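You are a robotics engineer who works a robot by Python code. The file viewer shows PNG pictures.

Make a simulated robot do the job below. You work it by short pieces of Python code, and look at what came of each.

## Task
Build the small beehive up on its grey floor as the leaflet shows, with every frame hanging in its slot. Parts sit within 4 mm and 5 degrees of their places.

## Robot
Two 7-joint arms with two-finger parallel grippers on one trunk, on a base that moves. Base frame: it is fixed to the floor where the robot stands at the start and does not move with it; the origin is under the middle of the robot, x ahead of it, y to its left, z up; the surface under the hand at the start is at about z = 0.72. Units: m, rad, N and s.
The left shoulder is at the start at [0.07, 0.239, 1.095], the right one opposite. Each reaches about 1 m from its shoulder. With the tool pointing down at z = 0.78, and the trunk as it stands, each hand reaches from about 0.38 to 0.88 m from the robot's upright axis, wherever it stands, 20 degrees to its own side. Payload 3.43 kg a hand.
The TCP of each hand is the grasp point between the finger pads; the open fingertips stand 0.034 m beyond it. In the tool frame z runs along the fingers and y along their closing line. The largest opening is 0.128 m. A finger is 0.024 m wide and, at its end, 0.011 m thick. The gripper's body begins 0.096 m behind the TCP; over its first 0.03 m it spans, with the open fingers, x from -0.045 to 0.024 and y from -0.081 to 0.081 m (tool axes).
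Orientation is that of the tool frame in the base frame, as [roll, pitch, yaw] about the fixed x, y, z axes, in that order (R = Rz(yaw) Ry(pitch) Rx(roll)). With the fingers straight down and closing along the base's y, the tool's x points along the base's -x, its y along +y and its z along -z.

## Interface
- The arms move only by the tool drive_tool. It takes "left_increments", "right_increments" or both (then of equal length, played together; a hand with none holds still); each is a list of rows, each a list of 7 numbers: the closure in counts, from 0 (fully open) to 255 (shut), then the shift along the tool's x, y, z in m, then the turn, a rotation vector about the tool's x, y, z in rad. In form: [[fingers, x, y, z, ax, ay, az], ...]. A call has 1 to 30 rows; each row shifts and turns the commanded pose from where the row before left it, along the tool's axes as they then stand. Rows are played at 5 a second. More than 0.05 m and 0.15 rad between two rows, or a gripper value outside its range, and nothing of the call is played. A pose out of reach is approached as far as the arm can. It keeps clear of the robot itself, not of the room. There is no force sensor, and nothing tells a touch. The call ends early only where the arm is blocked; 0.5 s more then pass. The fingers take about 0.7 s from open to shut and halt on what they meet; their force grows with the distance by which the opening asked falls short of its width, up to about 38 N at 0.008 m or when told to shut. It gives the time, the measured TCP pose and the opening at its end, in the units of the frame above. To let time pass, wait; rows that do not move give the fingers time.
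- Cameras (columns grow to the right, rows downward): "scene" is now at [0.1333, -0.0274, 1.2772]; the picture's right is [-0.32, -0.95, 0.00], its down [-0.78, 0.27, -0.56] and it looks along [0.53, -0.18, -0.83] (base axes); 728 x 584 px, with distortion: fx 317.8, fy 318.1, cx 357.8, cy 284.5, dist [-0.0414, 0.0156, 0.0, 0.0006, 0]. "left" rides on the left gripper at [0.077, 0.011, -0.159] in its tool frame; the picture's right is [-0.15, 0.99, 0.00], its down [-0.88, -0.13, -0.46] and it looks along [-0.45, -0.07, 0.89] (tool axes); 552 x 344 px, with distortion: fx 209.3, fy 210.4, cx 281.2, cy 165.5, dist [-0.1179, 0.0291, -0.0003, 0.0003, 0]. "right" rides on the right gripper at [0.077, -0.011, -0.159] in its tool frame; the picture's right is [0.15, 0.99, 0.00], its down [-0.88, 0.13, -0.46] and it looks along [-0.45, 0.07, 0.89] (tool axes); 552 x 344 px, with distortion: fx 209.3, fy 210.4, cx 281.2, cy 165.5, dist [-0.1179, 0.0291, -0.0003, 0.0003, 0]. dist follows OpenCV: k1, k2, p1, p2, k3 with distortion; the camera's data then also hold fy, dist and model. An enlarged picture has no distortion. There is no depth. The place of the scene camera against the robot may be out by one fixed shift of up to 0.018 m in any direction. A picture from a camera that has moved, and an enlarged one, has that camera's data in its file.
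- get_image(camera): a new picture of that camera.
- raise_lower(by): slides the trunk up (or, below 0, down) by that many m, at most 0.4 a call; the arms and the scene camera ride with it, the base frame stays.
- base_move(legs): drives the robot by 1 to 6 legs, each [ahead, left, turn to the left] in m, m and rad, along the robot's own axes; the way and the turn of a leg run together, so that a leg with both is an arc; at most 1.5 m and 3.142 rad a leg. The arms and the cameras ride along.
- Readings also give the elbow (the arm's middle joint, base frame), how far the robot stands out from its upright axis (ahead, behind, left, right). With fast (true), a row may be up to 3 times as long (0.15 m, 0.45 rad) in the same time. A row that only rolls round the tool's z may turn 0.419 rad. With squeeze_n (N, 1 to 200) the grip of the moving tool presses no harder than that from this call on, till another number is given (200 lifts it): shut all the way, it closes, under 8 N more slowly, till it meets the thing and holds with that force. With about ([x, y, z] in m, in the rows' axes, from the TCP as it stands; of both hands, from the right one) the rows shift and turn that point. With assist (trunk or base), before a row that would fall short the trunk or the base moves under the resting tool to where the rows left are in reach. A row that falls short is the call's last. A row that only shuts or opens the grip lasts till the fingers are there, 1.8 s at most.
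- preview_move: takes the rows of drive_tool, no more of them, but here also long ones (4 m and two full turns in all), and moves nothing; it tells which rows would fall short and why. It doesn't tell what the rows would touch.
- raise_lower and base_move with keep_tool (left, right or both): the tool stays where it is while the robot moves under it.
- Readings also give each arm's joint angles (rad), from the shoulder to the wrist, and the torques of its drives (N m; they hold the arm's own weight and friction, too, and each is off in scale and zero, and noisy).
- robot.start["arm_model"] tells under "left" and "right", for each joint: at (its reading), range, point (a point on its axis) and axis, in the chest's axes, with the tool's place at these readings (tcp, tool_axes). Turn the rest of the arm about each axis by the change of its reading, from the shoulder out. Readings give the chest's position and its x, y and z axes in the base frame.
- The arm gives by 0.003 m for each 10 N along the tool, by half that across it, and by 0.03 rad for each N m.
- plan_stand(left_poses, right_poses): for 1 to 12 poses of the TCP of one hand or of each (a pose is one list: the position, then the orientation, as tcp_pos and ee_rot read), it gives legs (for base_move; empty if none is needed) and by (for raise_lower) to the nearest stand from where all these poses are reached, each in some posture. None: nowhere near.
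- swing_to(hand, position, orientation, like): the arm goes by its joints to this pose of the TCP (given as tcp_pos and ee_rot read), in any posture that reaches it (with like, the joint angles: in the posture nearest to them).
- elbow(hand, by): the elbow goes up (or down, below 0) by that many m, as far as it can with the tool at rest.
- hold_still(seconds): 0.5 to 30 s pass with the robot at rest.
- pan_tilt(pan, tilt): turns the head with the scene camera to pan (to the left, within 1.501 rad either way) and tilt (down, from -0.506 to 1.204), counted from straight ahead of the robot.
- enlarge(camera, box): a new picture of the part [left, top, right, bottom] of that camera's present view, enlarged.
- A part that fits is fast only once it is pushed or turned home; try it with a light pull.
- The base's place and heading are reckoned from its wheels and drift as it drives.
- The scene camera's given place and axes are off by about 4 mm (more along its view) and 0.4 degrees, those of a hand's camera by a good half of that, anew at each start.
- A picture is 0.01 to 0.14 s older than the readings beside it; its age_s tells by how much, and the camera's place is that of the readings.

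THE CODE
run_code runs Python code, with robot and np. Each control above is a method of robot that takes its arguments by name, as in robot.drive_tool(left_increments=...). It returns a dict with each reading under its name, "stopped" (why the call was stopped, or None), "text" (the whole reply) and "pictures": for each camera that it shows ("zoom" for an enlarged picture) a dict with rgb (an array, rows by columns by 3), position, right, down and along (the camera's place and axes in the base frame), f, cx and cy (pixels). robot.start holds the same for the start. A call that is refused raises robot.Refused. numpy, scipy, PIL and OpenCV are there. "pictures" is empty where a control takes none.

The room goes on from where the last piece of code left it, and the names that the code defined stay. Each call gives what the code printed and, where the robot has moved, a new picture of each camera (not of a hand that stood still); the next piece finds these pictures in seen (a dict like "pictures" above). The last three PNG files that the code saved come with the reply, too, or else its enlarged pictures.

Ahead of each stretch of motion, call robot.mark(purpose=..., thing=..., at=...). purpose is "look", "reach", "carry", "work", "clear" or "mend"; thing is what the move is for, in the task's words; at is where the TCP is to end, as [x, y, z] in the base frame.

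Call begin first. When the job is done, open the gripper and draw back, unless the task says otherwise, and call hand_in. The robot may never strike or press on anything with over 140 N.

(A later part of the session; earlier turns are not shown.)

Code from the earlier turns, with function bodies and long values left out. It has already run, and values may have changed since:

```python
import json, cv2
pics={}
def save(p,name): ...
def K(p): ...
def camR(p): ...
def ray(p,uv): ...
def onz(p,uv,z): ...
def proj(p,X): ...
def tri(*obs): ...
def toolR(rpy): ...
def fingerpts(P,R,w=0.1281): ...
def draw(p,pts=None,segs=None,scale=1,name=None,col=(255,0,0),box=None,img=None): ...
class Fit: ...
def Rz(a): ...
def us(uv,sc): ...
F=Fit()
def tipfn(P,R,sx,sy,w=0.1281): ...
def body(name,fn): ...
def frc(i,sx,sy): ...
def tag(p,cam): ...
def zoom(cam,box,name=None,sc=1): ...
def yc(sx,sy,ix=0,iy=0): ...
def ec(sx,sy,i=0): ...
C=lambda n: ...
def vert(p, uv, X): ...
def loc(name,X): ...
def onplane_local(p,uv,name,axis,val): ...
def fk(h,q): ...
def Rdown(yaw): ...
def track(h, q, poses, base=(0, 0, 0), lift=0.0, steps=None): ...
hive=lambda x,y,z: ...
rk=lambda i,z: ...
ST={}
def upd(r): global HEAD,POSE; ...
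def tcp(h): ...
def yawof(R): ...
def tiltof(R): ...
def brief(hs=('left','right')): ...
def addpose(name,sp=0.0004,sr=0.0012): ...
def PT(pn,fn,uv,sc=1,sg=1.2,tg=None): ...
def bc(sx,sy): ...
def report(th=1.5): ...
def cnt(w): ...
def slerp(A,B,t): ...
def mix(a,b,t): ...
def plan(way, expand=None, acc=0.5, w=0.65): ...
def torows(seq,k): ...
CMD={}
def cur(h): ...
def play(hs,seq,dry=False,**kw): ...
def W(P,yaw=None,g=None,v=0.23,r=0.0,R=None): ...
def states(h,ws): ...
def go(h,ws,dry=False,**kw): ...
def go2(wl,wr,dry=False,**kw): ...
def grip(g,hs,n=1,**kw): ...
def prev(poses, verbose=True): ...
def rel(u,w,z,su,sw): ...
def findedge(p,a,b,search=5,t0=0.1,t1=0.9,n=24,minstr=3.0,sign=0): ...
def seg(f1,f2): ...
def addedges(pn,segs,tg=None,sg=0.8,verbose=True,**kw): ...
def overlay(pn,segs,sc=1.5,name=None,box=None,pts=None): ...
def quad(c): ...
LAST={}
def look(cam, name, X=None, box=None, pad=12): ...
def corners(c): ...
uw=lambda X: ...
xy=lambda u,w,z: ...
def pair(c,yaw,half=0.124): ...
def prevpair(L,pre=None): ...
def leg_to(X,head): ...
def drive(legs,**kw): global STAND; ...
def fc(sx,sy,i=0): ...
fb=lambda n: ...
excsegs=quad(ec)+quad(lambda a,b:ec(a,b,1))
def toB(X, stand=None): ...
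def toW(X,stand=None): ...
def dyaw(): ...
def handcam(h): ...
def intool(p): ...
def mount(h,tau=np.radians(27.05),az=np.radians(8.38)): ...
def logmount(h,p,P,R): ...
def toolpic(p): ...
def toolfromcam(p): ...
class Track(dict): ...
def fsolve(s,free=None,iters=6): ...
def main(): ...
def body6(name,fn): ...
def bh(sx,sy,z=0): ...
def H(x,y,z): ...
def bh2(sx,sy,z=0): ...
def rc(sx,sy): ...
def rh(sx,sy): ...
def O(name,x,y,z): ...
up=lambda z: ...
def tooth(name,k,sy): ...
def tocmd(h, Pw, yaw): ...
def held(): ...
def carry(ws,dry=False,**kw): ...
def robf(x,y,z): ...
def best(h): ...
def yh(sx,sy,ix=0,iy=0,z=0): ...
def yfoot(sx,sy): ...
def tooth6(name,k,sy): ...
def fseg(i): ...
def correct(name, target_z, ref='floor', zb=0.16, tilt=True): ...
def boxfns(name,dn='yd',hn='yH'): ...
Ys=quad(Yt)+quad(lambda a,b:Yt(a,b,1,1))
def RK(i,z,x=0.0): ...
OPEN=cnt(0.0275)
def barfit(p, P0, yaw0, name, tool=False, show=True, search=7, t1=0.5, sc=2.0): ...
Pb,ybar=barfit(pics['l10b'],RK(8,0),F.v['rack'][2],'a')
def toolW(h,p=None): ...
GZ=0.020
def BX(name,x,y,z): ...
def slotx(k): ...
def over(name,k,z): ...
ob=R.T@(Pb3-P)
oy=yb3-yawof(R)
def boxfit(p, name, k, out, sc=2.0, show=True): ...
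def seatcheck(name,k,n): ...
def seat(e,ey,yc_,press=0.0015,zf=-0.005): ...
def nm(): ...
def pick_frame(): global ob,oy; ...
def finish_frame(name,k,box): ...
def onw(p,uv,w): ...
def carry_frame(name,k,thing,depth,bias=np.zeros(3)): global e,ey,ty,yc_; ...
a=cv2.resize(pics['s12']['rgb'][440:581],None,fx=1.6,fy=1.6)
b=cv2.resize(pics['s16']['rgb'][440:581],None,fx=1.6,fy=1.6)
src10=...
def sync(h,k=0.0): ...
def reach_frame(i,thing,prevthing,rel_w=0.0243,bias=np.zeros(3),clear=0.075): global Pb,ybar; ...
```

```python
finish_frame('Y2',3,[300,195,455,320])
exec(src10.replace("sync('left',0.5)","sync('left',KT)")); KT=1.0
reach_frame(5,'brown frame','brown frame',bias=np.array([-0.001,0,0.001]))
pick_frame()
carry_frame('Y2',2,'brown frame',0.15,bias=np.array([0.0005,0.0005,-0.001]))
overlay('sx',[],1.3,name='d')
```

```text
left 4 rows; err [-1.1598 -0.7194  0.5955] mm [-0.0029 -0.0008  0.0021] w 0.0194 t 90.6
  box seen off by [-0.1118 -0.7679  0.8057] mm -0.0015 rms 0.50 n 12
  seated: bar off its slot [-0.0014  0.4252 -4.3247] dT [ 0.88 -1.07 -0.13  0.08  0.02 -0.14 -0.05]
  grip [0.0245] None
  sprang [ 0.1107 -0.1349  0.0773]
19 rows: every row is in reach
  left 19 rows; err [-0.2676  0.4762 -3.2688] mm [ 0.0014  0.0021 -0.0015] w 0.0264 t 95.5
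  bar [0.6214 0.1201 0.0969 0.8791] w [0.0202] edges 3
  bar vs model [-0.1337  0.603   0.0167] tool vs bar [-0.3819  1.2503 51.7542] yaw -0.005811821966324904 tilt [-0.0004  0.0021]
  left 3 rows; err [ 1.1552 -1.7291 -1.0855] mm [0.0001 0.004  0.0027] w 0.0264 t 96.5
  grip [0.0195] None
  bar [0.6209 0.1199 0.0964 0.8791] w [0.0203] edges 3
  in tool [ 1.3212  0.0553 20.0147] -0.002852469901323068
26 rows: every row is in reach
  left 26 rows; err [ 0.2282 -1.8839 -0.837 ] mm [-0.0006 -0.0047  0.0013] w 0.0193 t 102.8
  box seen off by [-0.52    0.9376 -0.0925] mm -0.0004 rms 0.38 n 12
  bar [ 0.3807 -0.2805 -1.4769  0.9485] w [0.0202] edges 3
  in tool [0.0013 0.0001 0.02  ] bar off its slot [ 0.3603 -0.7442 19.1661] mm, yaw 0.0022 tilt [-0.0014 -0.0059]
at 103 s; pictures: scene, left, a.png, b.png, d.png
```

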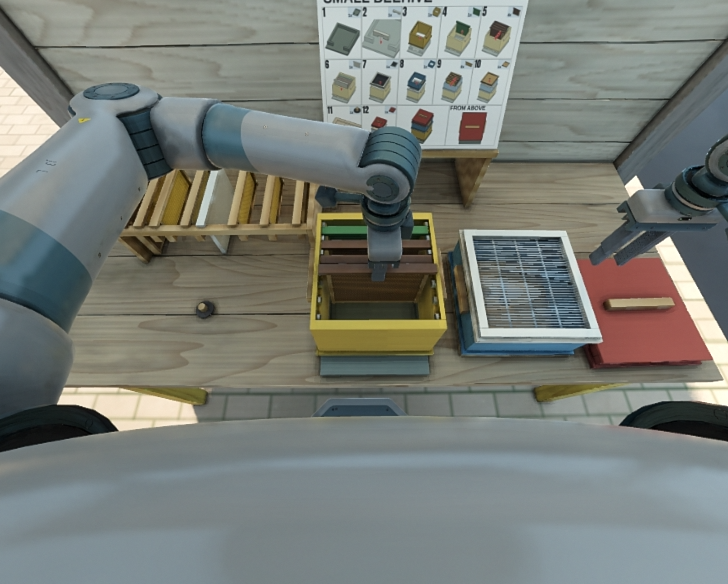

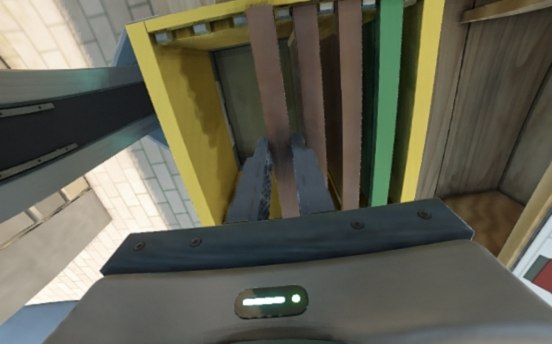

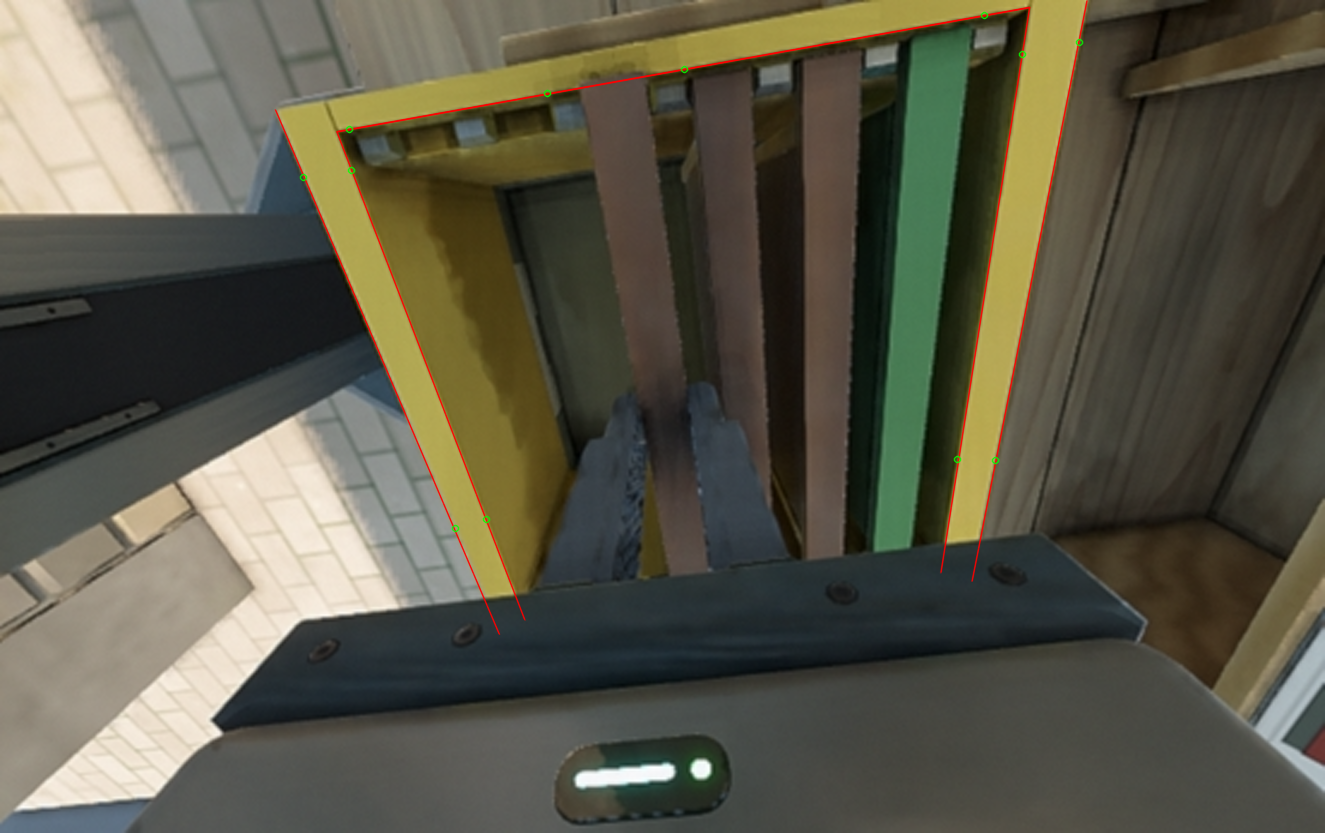

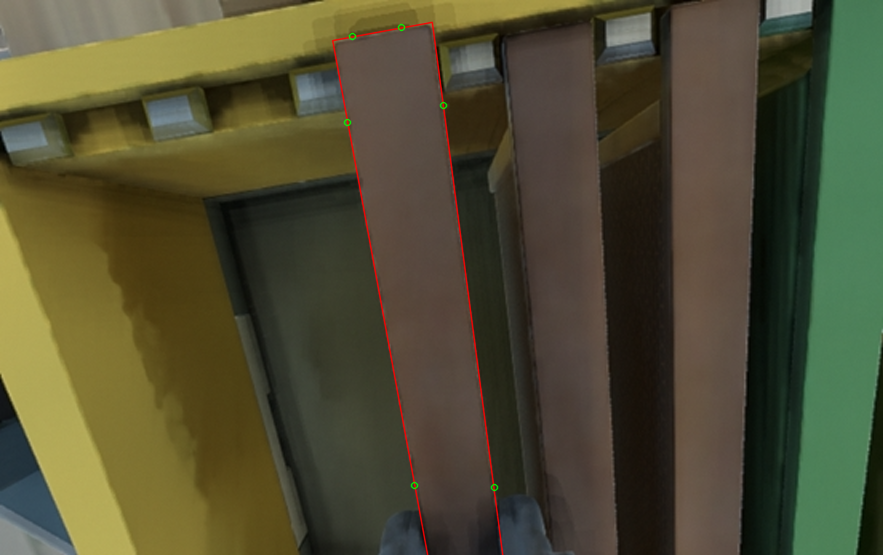

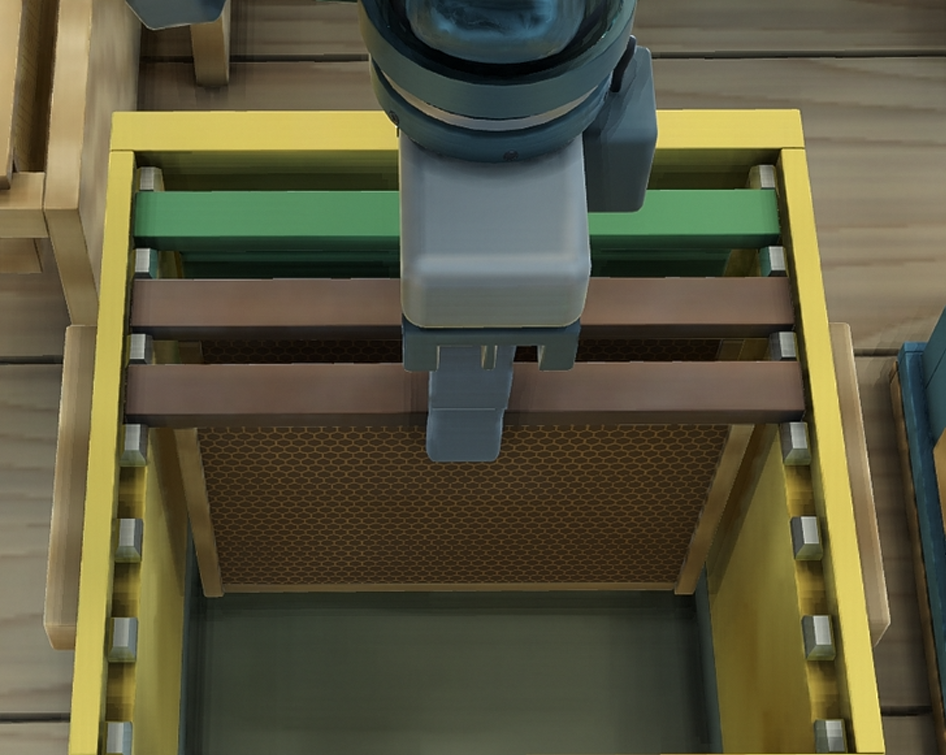

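```python
finish_frame('Y2',2,[300,200,455,330]); KT=0.3
reach_frame(11,'brown frame','brown frame',bias=np.array([0.0,-0.001,0.004]))
brief(['left'])
r=prev({'left':[(toB(Pb+up(0.018)),CMD['left'][1])]})
```

```text
left 4 rows; err [ 0.8423 -1.5995 -1.5708] mm [-0.0007 -0.0047  0.0014] w 0.0193 t 104.0
  box seen off by [-1.3396  0.107  -0.2004] mm -0.0008 rms 0.49 n 12
  seated: bar off its slot [-0.6979 -0.4234 -4.602 ] dT [-0.83 -0.36  0.01  0.65  0.08 -0.03  0.09]
  grip [0.0243] None
  sprang [-0.0184  0.0139  0.0477]
21 rows: every row is in reach
  left 21 rows; err [ 1.4644 -0.6787 -3.4688] mm [-0.0027  0.0008 -0.0025] w 0.0264 t 110.1
  bar [0.5999 0.3491 0.0965 0.8791] w [0.0203] edges 3
  bar vs model [ 0.7755 -0.3472  0.0209] tool vs bar [ 3.0667  0.454  54.3517] yaw -0.0026564814747644105 tilt [-0.0034 -0.0003]
t 110.1 stopped None base [-0.0427, -0.2815, 0.083] chest [-0.0403, -0.2817, 1.3239]
  left [0.617  0.3415 0.9316] yaw 0.0746 tilt [-0.0027  0.0008] w 0.0264 q [1.278, 0.813, -1.421, 0.784, 1.477, -1.382, -0.037] el [0.2895, 0.2734, 1.2359]
every row is in reach
at 110 s; pictures: scene, left, d.png, a.png
```

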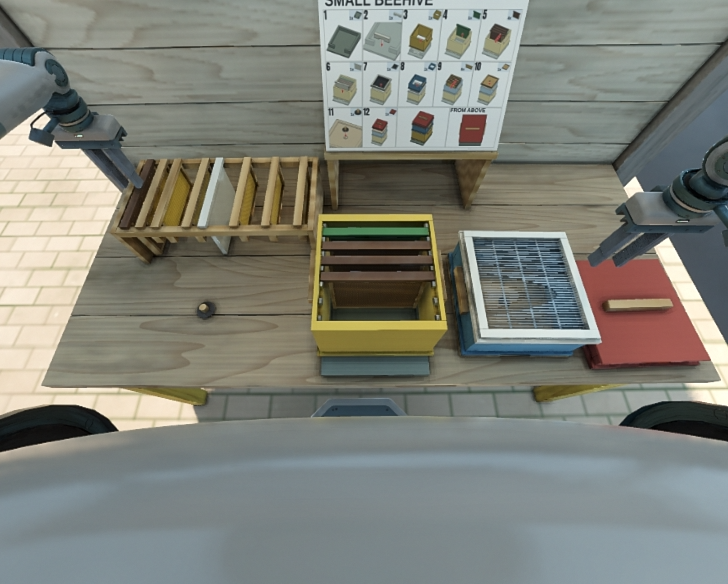

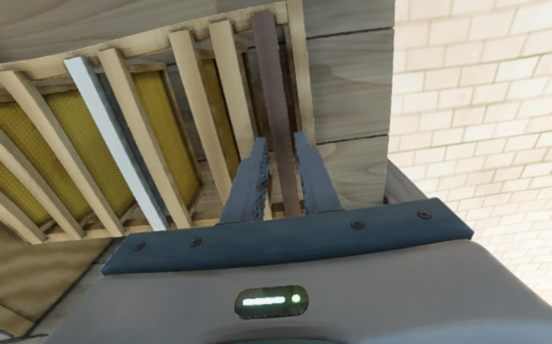

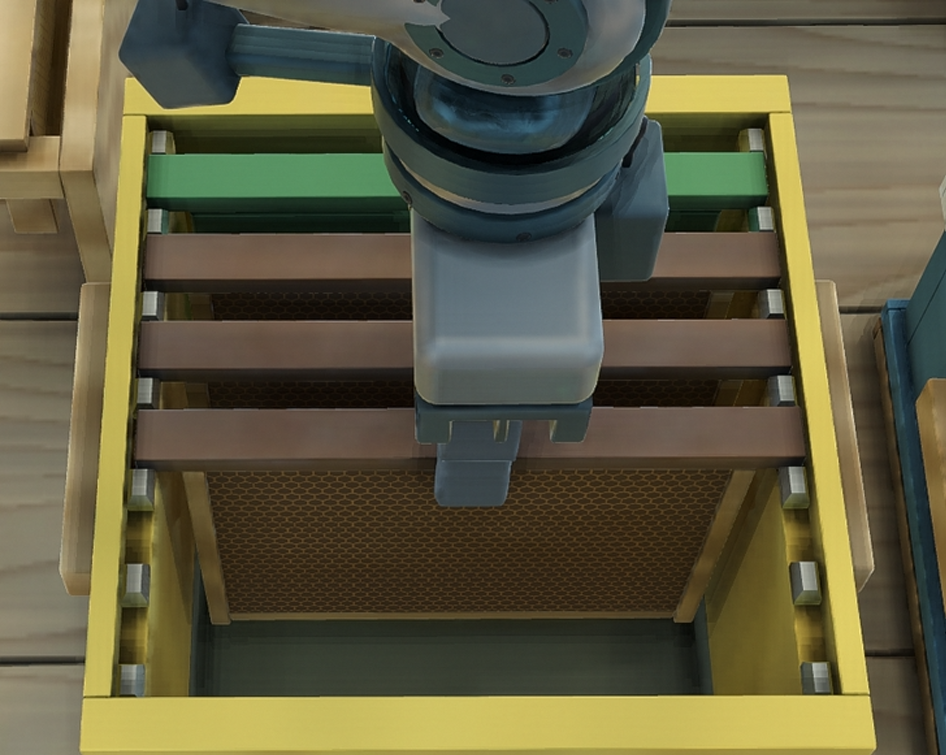

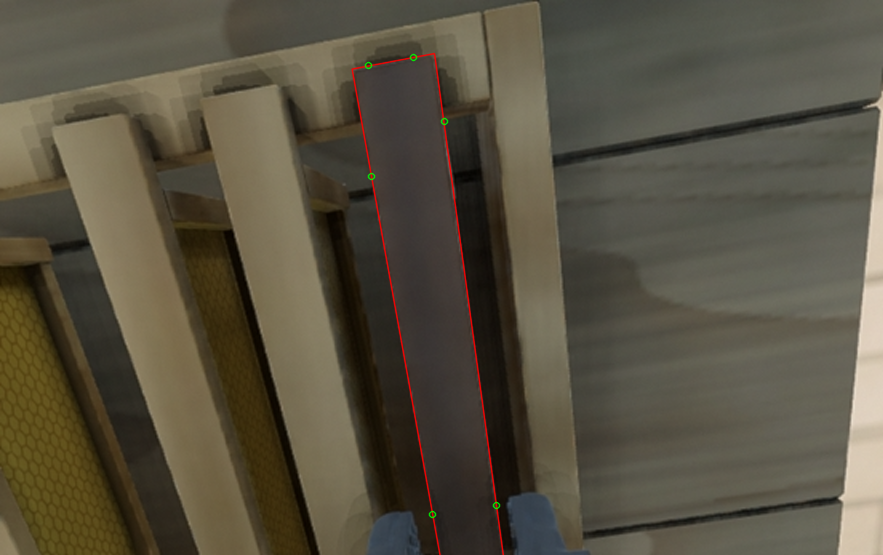

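```python
p=LAST['left']; print([loc('rack',onz(F.cam(p),us(uv,1.6),0.869))[1]-loc('rack',Pb)[1] for uv in [(484,14),(492,102),(530,480)]])
src11='''
def pick_frame(g=None,dy=0.0):
    global ob,oy
    sync('left'); o=Rz(ybar)@np.array([0,dy,0])
    go('left',[W(toB(Pb+o+up(0.040)),ybar-dyaw(),g,v=0.06,r=0.004),W(toB(Pb+o+up(GZ)),v=0.08)])
    grip(255,['left'],squeeze_n=30); assert 0.0165<ST['left_grip_width']<0.023
    n='l'+nm(); look('left',n,box=[205,0,345,150]); LAST['left']=pics[n]; P,R=toolW('left')
    P2,y2=barfit(pics[n],Pb,ybar,'c',t1=0.42,sc=1.4); ob=R.T@(P2-P); oy=y2-yawof(R); print('  in tool',ob*1000,oy)
    assert abs(ob[0])<0.005 and abs(ob[1])<0.0015 and abs(oy)<0.01
'''
exec(src11)
```

```text
[np.float64(0.023440917778127124), np.float64(0.023052190442208464), np.float64(0.022031763992108877)]
at 110 s; pictures: none, as the robot has not moved
```

```python
GZ=0.0245
pick_frame(g=cnt(0.0248))
GZ=0.020
carry_frame('Y2',1,'brown frame',0.15,bias=np.array([-0.001,0.001,-0.003]))
```

```text
left 3 rows; err [-1.6047 -0.6175 -0.9897] mm [-0.0028  0.0028 -0.0038] w 0.025 t 111.4
  grip [0.0192] None
  bar [0.5978 0.3486 0.0941 0.8791] w [0.0203] edges 3
  in tool [ 0.5192  0.0853 25.0738] -0.00048085380002153844
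29 rows: every row is in reach
  left 29 rows; err [ 1.3102 -1.5319  0.5039] mm [-0.0019 -0.0017  0.0006] w 0.0192 t 119.8
  box seen off by [ 1.5529  0.6298 -0.0623] mm -0.0017 rms 0.26 n 10
  bar [ 0.3471 -0.2848 -1.4779  0.9483] w [0.0202] edges 3
  in tool [0.0003 0.     0.0251] bar off its slot [ 0.2005 -1.6844 18.9275] mm, yaw 0.0024 tilt [-0.0033 -0.0036]
at 120 s; pictures: scene, left, c.png, a.png, b.png
```

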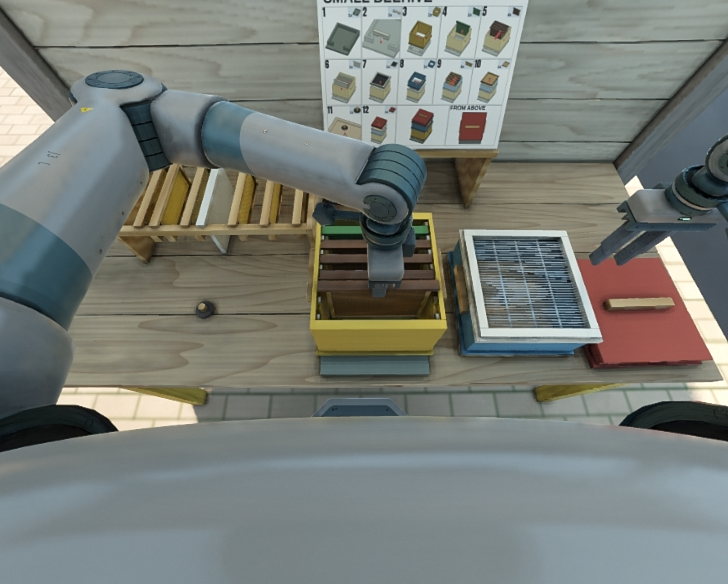

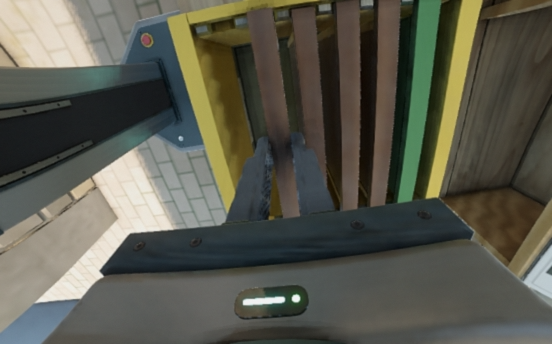

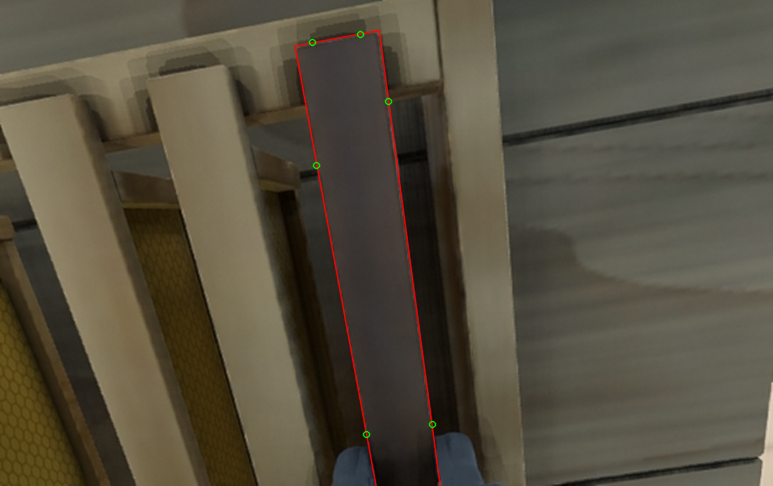

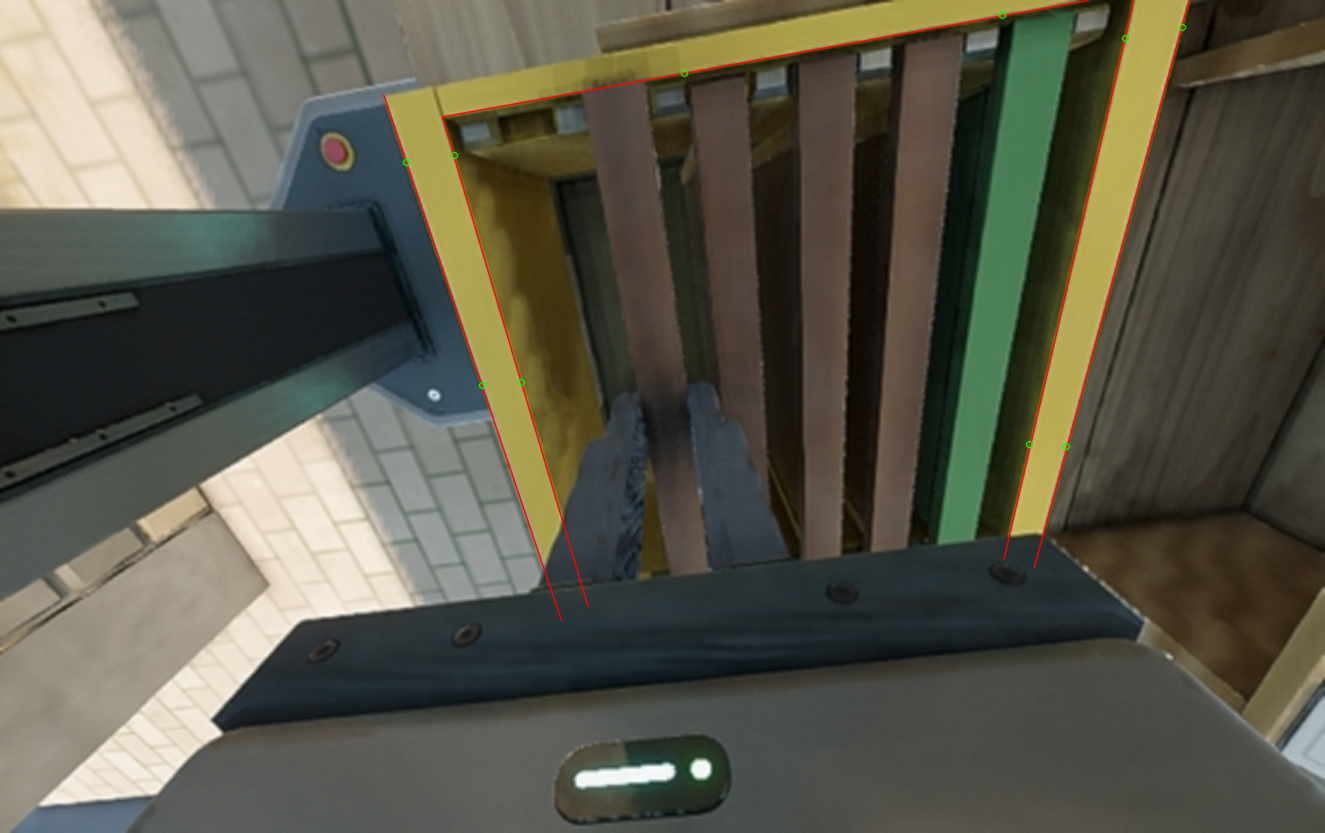

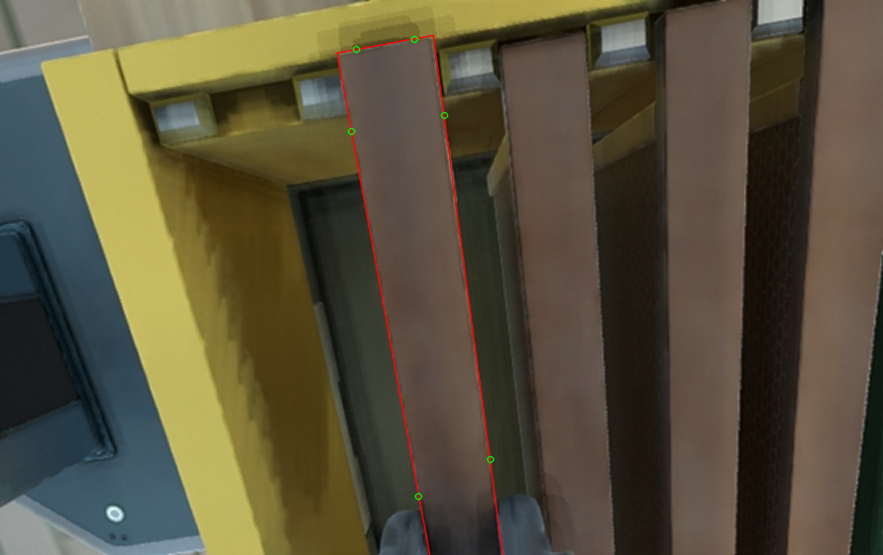

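```python
finish_frame('Y2',1,[300,205,455,335])
reach_frame(6,'white frame','brown frame',bias=np.array([-0.001,-0.001,0.002]))
pick_frame()
carry_frame('Y2',0,'white frame',0.15,bias=np.array([0.0,0.0015,-0.001]))
overlay('sx',[],1.3,name='d')
```

```text
left 4 rows; err [ 1.132  -1.6974  1.0313] mm [ 0.0001 -0.0016  0.003 ] w 0.0192 t 120.9
  box seen off by [-0.5001  0.0561  0.5907] mm -0.003 rms 0.38 n 10
  seated: bar off its slot [ 0.0732  0.9869 -3.7346] dT [ 0.05 -0.15  0.01  0.39  0.   -0.04  0.02]
  grip [0.0247] None
  sprang [ 0.5324  0.1326 -2.908 ]
19 rows: every row is in reach
  left 19 rows; err [ 1.345  -0.9657 -0.0688] mm [-0.006   0.0046 -0.0005] w 0.0264 t 125.9
  bar [0.6182 0.1589 0.0976 0.8791] w [0.0201] edges 3
  bar vs model [0.4585 1.0669 0.0096] tool vs bar [-0.3033 -1.0323 54.5982] yaw -0.003209260577741041 tilt [-0.0052  0.0045]
  left 4 rows; err [-1.0326 -0.4242 -1.0784] mm [-0.0038  0.0027 -0.003 ] w 0.0264 t 127.4
  grip [0.0196] None
  bar [0.6176 0.1584 0.0954 0.8791] w [0.0202] edges 3
  in tool [ 1.3087  0.0571 20.4006] 0.0025683534009215137
26 rows: every row is in reach
  left 26 rows; err [ 1.2165 -4.0971 -0.0229] mm [-0.001  -0.0007  0.0097] w 0.0196 t 133.7
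  box seen off by [-0.8569 -0.5355  0.6114] mm -0.0018 rms 0.33 n 10
  bar [ 0.3098 -0.2901 -1.4729  0.9511] w [0.0202] edges 3
  in tool [0.0012 0.0001 0.0204] bar off its slot [ 0.818  -2.4031 21.0442] mm, yaw 0.0075 tilt [-0.0035 -0.0018]
at 134 s; pictures: scene, left, a.png, b.png, d.png
```

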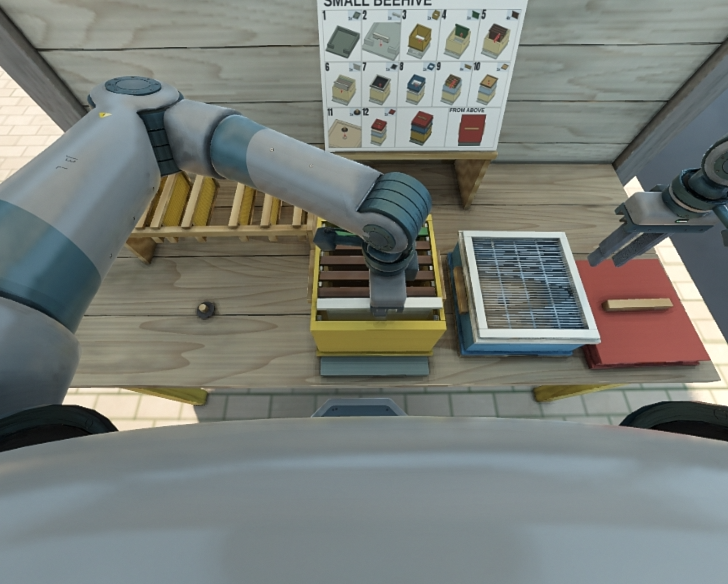

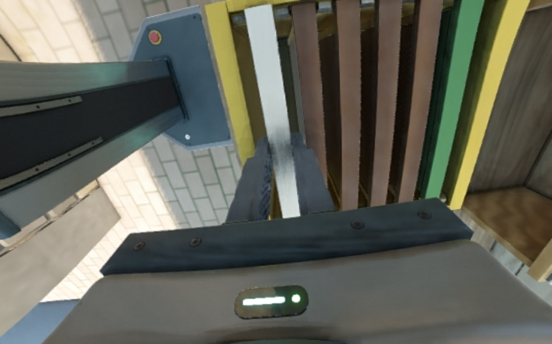

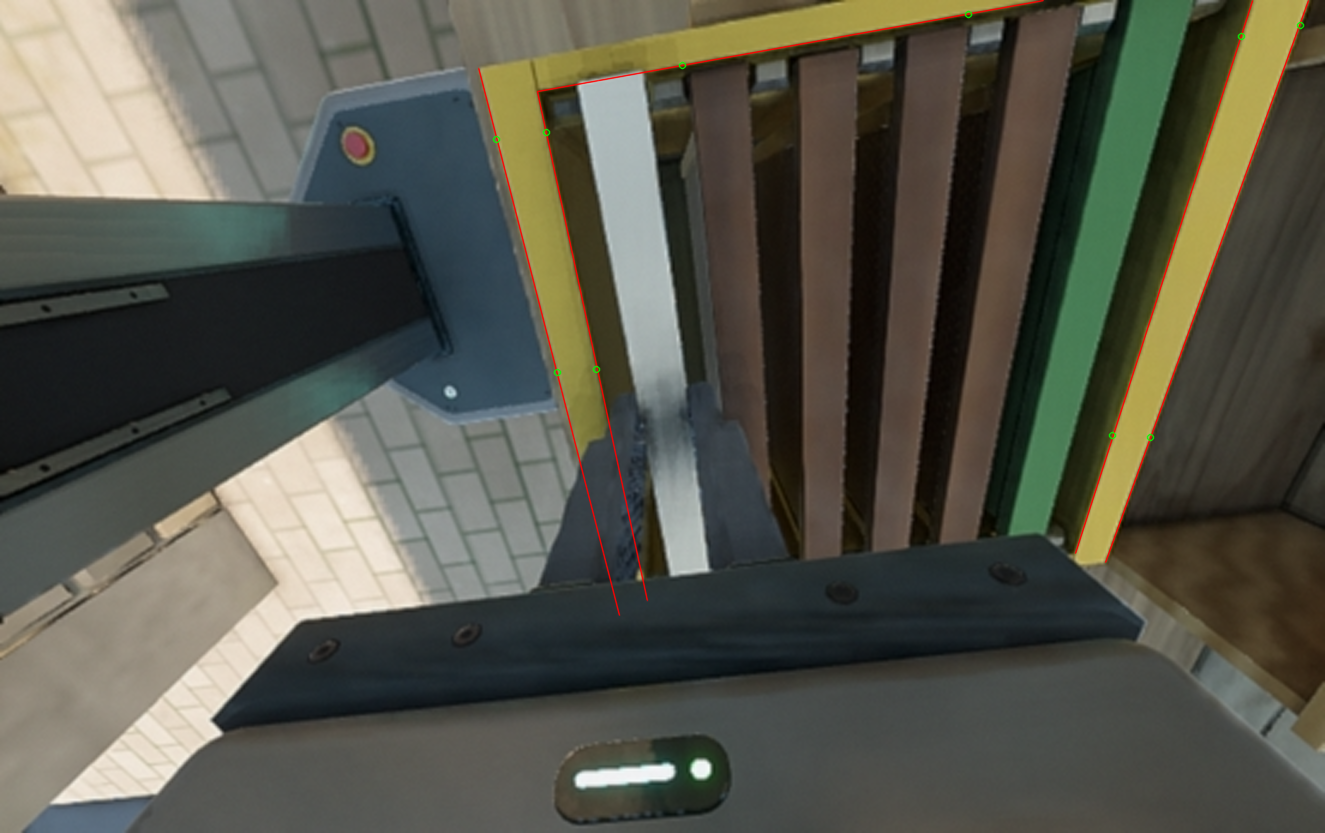

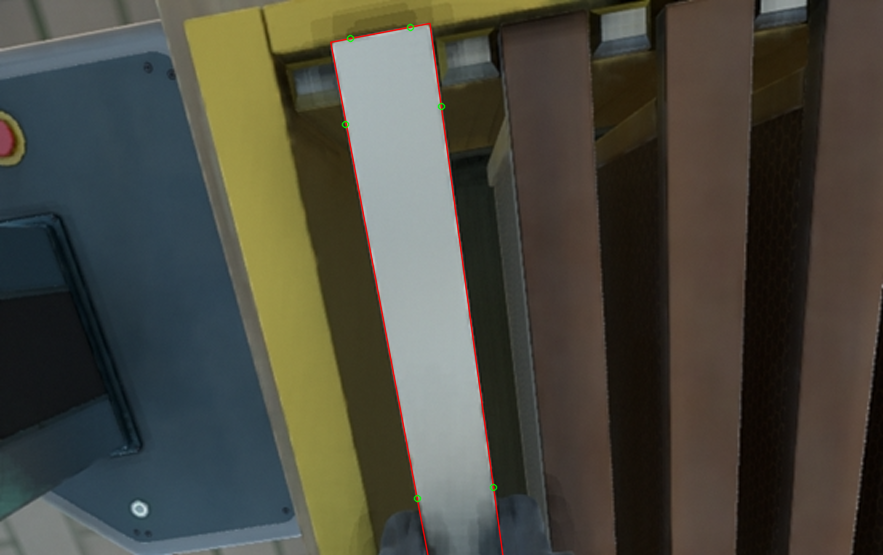

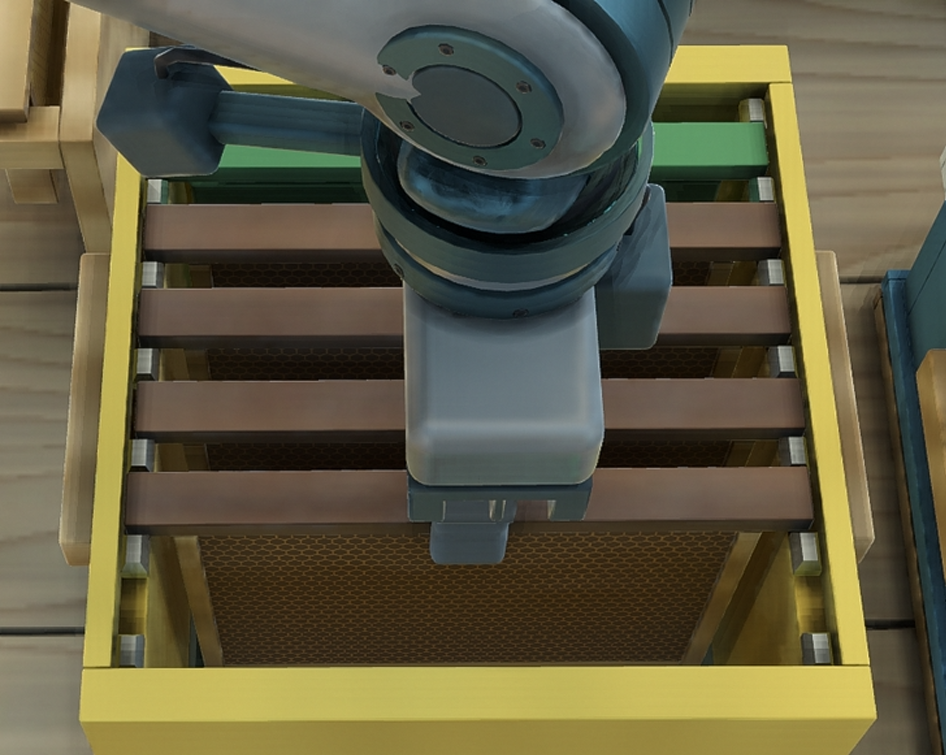

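```python
finish_frame('Y2',0,[300,205,455,345])
look('right','r9',box=[240,0,500,230]); overlay('r9',excsegs,2.4)
look('right','r9b',box=[250,160,420,230]); overlay('r9b',[],2.4)
```

```text
left 4 rows; err [ 1.006  -4.4348  0.4213] mm [-0.002  -0.0007  0.0051] w 0.0196 t 135.0
  box seen off by [-0.3787  0.4156 -0.8721] mm -0.0021 rms 0.35 n 10
  seated: bar off its slot [-0.041   0.3341 -4.3793] dT [-0.6  -0.08 -0.3   0.56  0.01 -0.2   0.06]
at 135 s; pictures: scene, left, d.png, r9.png, r9b.png
```

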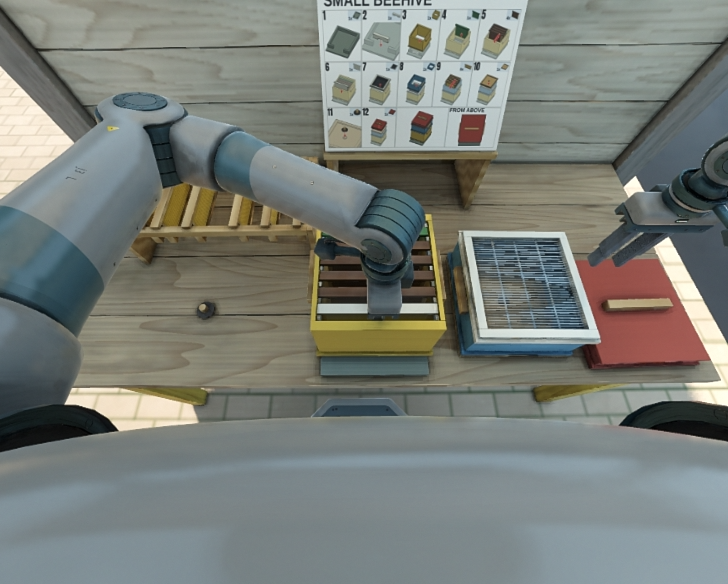

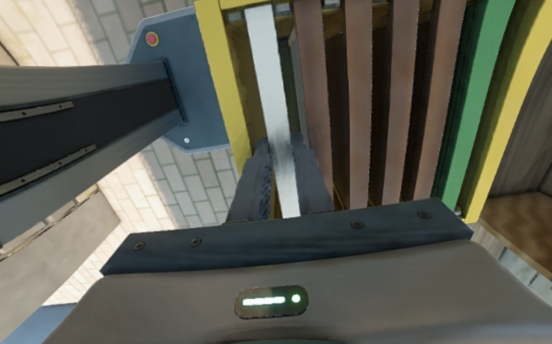

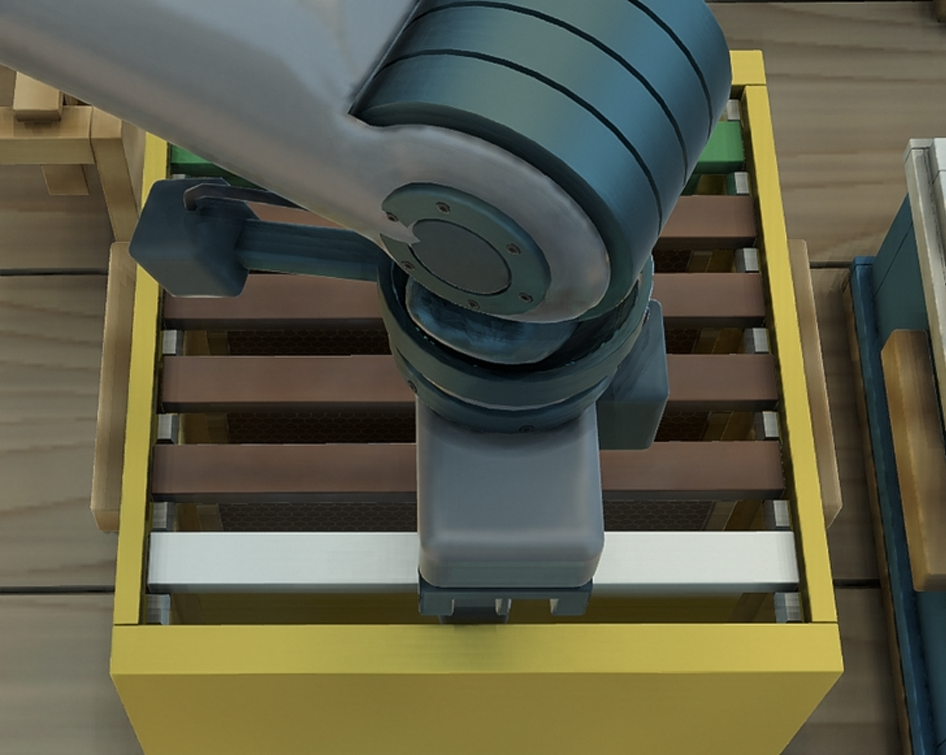

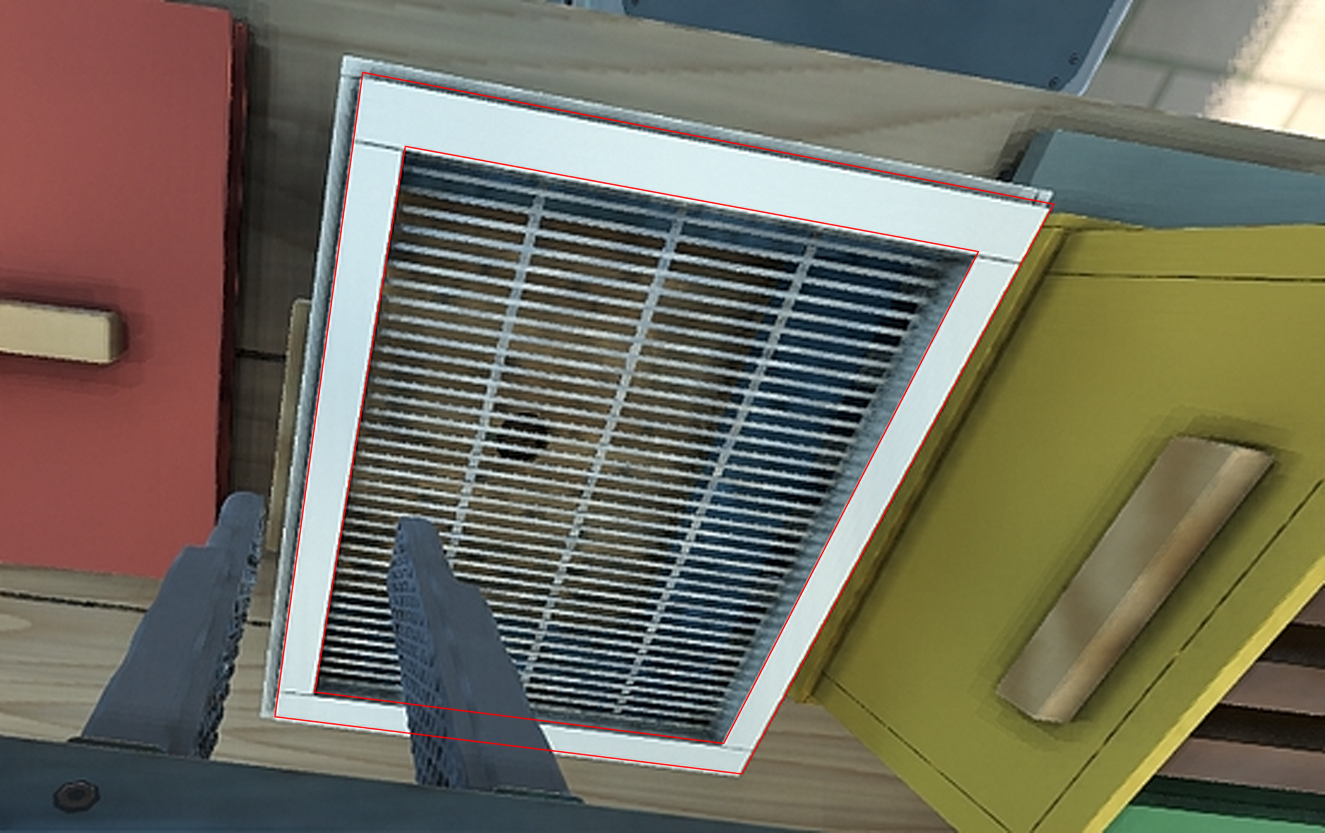

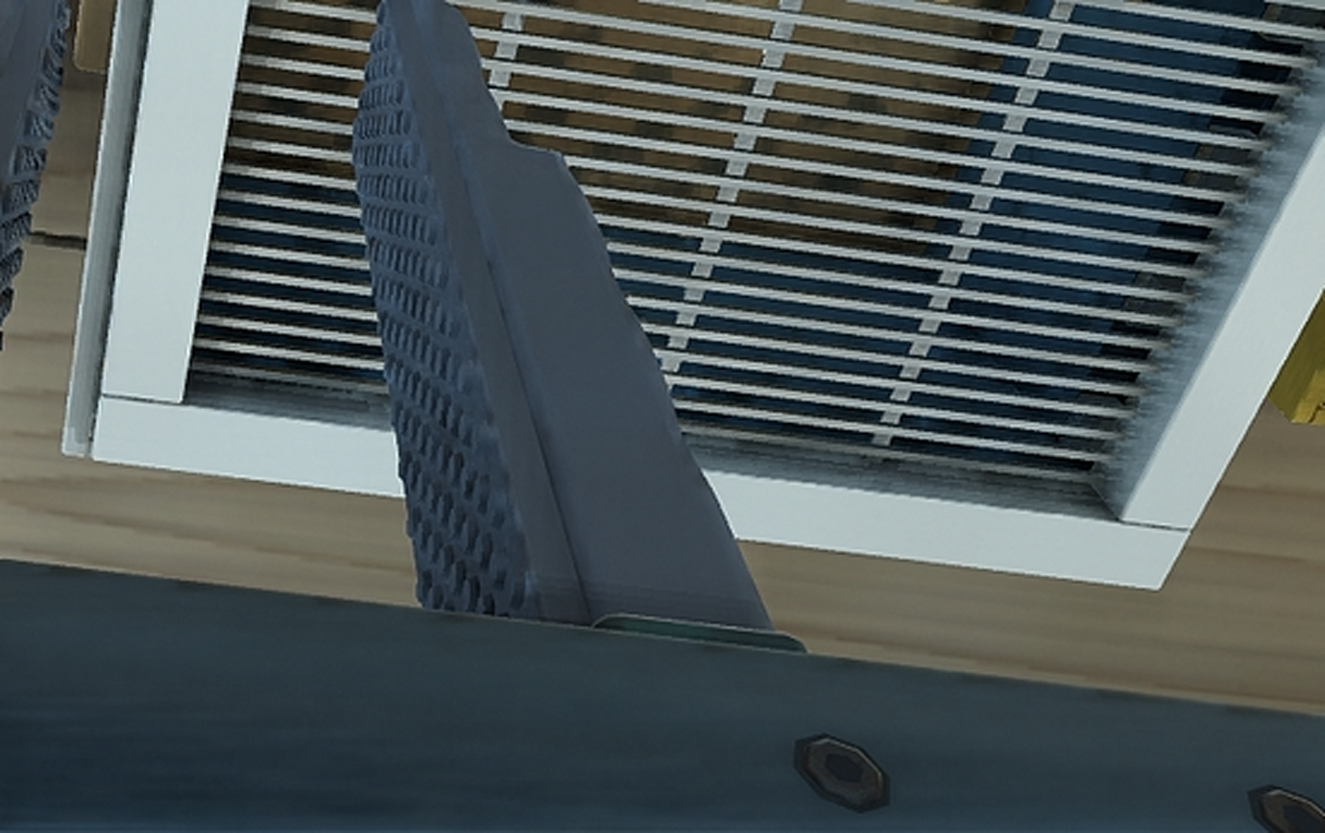

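```python
for fn,uv in [(ec(1,-1,1),(184,402)),(ec(1,-1),(94,458)),(ec(1,1,1),(1120,520)),(ec(1,1),(1160,589))]: PT('r9b',fn,uv,2.4,1.2)
for fn,uv in [(ec(-1,-1),(361,78)),(ec(-1,-1,1),(403,151)),(ec(-1,1,1),(977,256)),(ec(-1,1),(1049,209))]: PT('r9',fn,uv,2.4,0.8)
print(F.solve()); F.show(['exc','ed','stand_3','cam_right','cam_left'])
q=C('r9b')
print('rib',[onplane_local(q,us(uv,2.4),'exc',1,0.0) for uv in [(786,10),(740,168),(690,318)]])
print('wire ends',[onplane_local(q,us(uv,2.4),'exc',1,0.1082) for uv in [(1138,392),(1200,252),(1262,125)]])
print('inner corner foot',loc('exc',vert(q,us((1080,468),2.4),ec(1,1,1)(F.v))))
q=C('s1_stack')
print('wire ends',[onplane_local(q,us(uv,1.5),'exc',1,-0.1082) for uv in [(620,182),(760,275),(850,330)]])
print('rim corner down to skirt',loc('exc',vert(q,us((664,626),1.5),ec(-1,1)(F.v))))
X=O('exc',-0.1415,0.1335,0)
print('skirt corner',[loc('exc',vert(q,us(uv,1.5),X)) for uv in [(667,644),(657,667)]])
X=O('exc',0.1415,0.1335,0)
print('skirt corner',[loc('exc',vert(q,us(uv,1.5),X)) for uv in [(103,215),(99,236)]])
print('skirt from above',[onplane_local(C('r9'),us(uv,2.4),'exc',2,-0.008) for uv in [(343,56),(261,716),(1053,192)]])
draw(pics['s1_stack'],scale=5,box=[380,360,520,460],name='a.png');
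look('scene','s17',box=[445,300,530,365]); overlay('s17',[],1.5)
```

```text
rms 0.57 n 848
exc [ 0.4345 -0.6211  0.0762  0.8578] +- [0.0006 0.0005 0.0012 0.0007]
ed [0.2678 0.2525 0.018 ] +- [0.0004 0.0004 0.0002]
stand_3 [-0.0056  0.0025  0.0171] +- [0.0005 0.0005 0.001 ]
cam_right [ 0.0024 -0.0002 -0.0013  0.0014  0.0007 -0.0031] +- [0.0003 0.0004 0.0007 0.0012 0.0009 0.0009]
cam_left [-0.0004  0.0004  0.0009  0.0006  0.002   0.0015] +- [0.0003 0.0004 0.0007 0.0014 0.0011 0.001 ]
rib [array([ 0.0124,  0.    , -0.0134]), array([ 0.0468,  0.    , -0.0103]), array([ 0.0841,  0.    , -0.0102])]
wire ends [array([ 0.0896,  0.1082, -0.0131]), array([ 0.0537,  0.1082, -0.0153]), array([ 0.0229,  0.1082, -0.0156])]
inner corner foot [ 0.1159  0.1082 -0.0191]
wire ends [array([ 0.0304, -0.1082, -0.0107]), array([-0.0415, -0.1082, -0.0177]), array([-0.0823, -0.1082, -0.0197])]
rim corner down to skirt [-0.1349  0.126  -0.0095]
skirt corner [array([-0.1402,  0.1338, -0.0081]), array([-0.1414,  0.1335, -0.0203])]
skirt corner [array([ 0.141 ,  0.1331, -0.01  ]), array([ 0.1408,  0.1329, -0.0232])]
skirt from above [array([-0.1404, -0.1334, -0.008 ]), array([ 0.1392, -0.1332, -0.008 ]), array([-0.1405,  0.1313, -0.008 ])]
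at 135 s; pictures: a.png, s17.png
```

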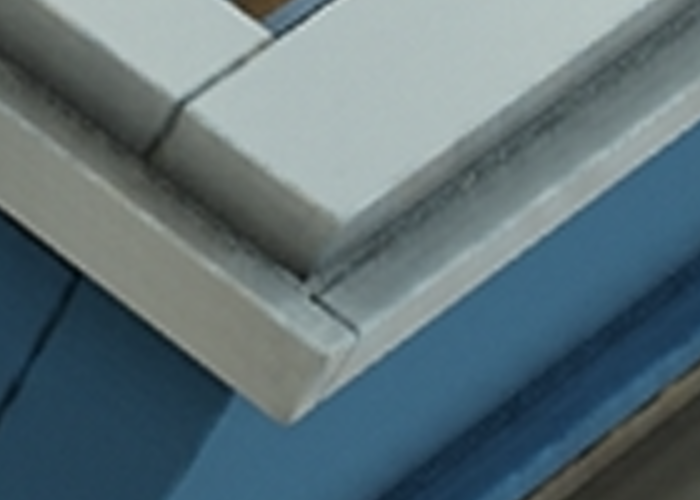

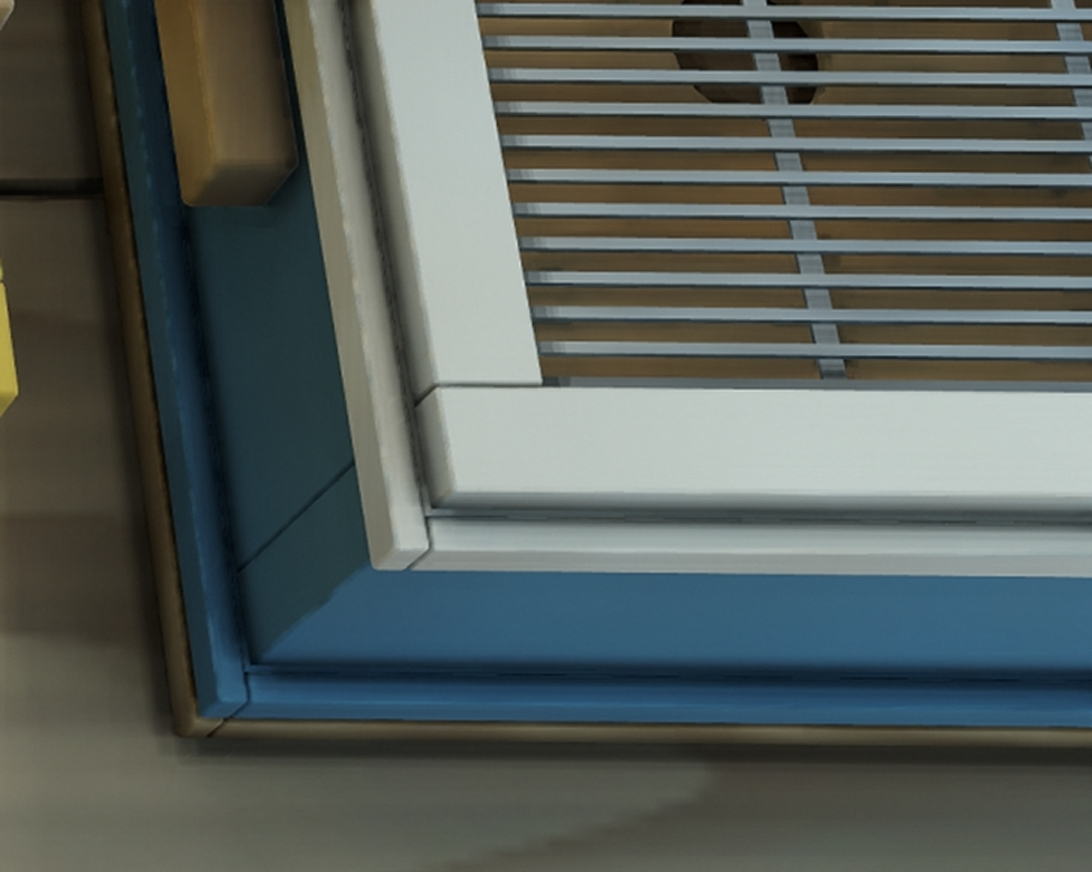

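```python
robot.mark(purpose='clear',thing='white frame',at=list(CMD['left'][0]+up(0.07)))
Pa,Ra=toolW('left'); grip(cnt(0.0243),['left'])
for h in('left','right'): LAST[h]=tag(robot.get_image(camera=h)['pictures'][h],h)
Pq,Rq=sync('left',0.5); sync('right',0.5); print('sprang',(Pq-Pa)*1000); back=0.7*(Pa-Pq)*[1,1,0]
P0,R0=CMD['left']; b0=CMD['right'][0]; ey_=F.v['exc'][2]-dyaw(); hr=F.v['ed'][1]/2-F.v['ed'][2]/2; G28=cnt(0.028)
EL=lambda z:toB(O('exc',0,hr,z)); ER=lambda z:toB(O('exc',0,-hr,z))
wl=[W(P0+back+up(0.018),yawof(R0),v=0.045,r=0.004),W(P0+back+up(0.065),v=0.15,r=0.03),W(EL(0.145)+[-0.01,0.02,0],ey_-0.1,G28,r=0.05),W(EL(0.048),ey_,G28,v=0.18)]
wr=[W(b0),W(b0),W(ER(0.10),ey_,G28),W(ER(0.048),ey_,G28)]
r=go2(wl,wr,dry=True); assert 'every row' in r['text']
robot.mark(purpose='reach',thing='queen excluder',at=list(EL(0.026)))
go2(wl,wr); brief()
look('left','l20',box=[20,0,400,230]);look('right','r10',box=[160,0,540,230]); LAST['left']=pics['l20'];LAST['right']=pics['r10']
overlay('l20',excsegs,2.2);overlay('r10',excsegs,2.2)
look('scene','s18',box=[300,200,460,345]); overlay('s18',[],1.4)
```

```text
grip [0.0243] None
sprang [-0.0266  0.0038  0.2537]
19 rows: every row is in reach
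  left 19 rows; err [ 1.0491 -0.0341 -0.4157] mm [0.0023 0.0041 0.0025] w 0.0287 t 139.8
  right 19 rows; err [-0.4968 -0.4144 -1.3157] mm [ 0.0014  0.0031 -0.0005] w 0.0288 t 139.8
t 139.8 stopped None base [-0.0427, -0.2814, 0.083] chest [-0.0406, -0.2848, 1.325]
  left [ 0.4283 -0.5072  0.9054] yaw 0.0616 tilt [0.0023 0.0042] w 0.0287 q [1.187, -0.307, -1.641, 1.299, 1.204, -1.518, 1.613] el [0.3867, -0.1714, 1.1744]
  right [ 0.4406 -0.7416  0.9045] yaw 0.0586 tilt [0.0014 0.0031] w 0.0288 q [1.292, 1.365, -1.765, 1.96, -1.817, 1.166, -2.473] el [0.1857, -0.9196, 1.2861]
at 140 s; pictures: scene, right, left, l20.png, r10.png, s18.png
```

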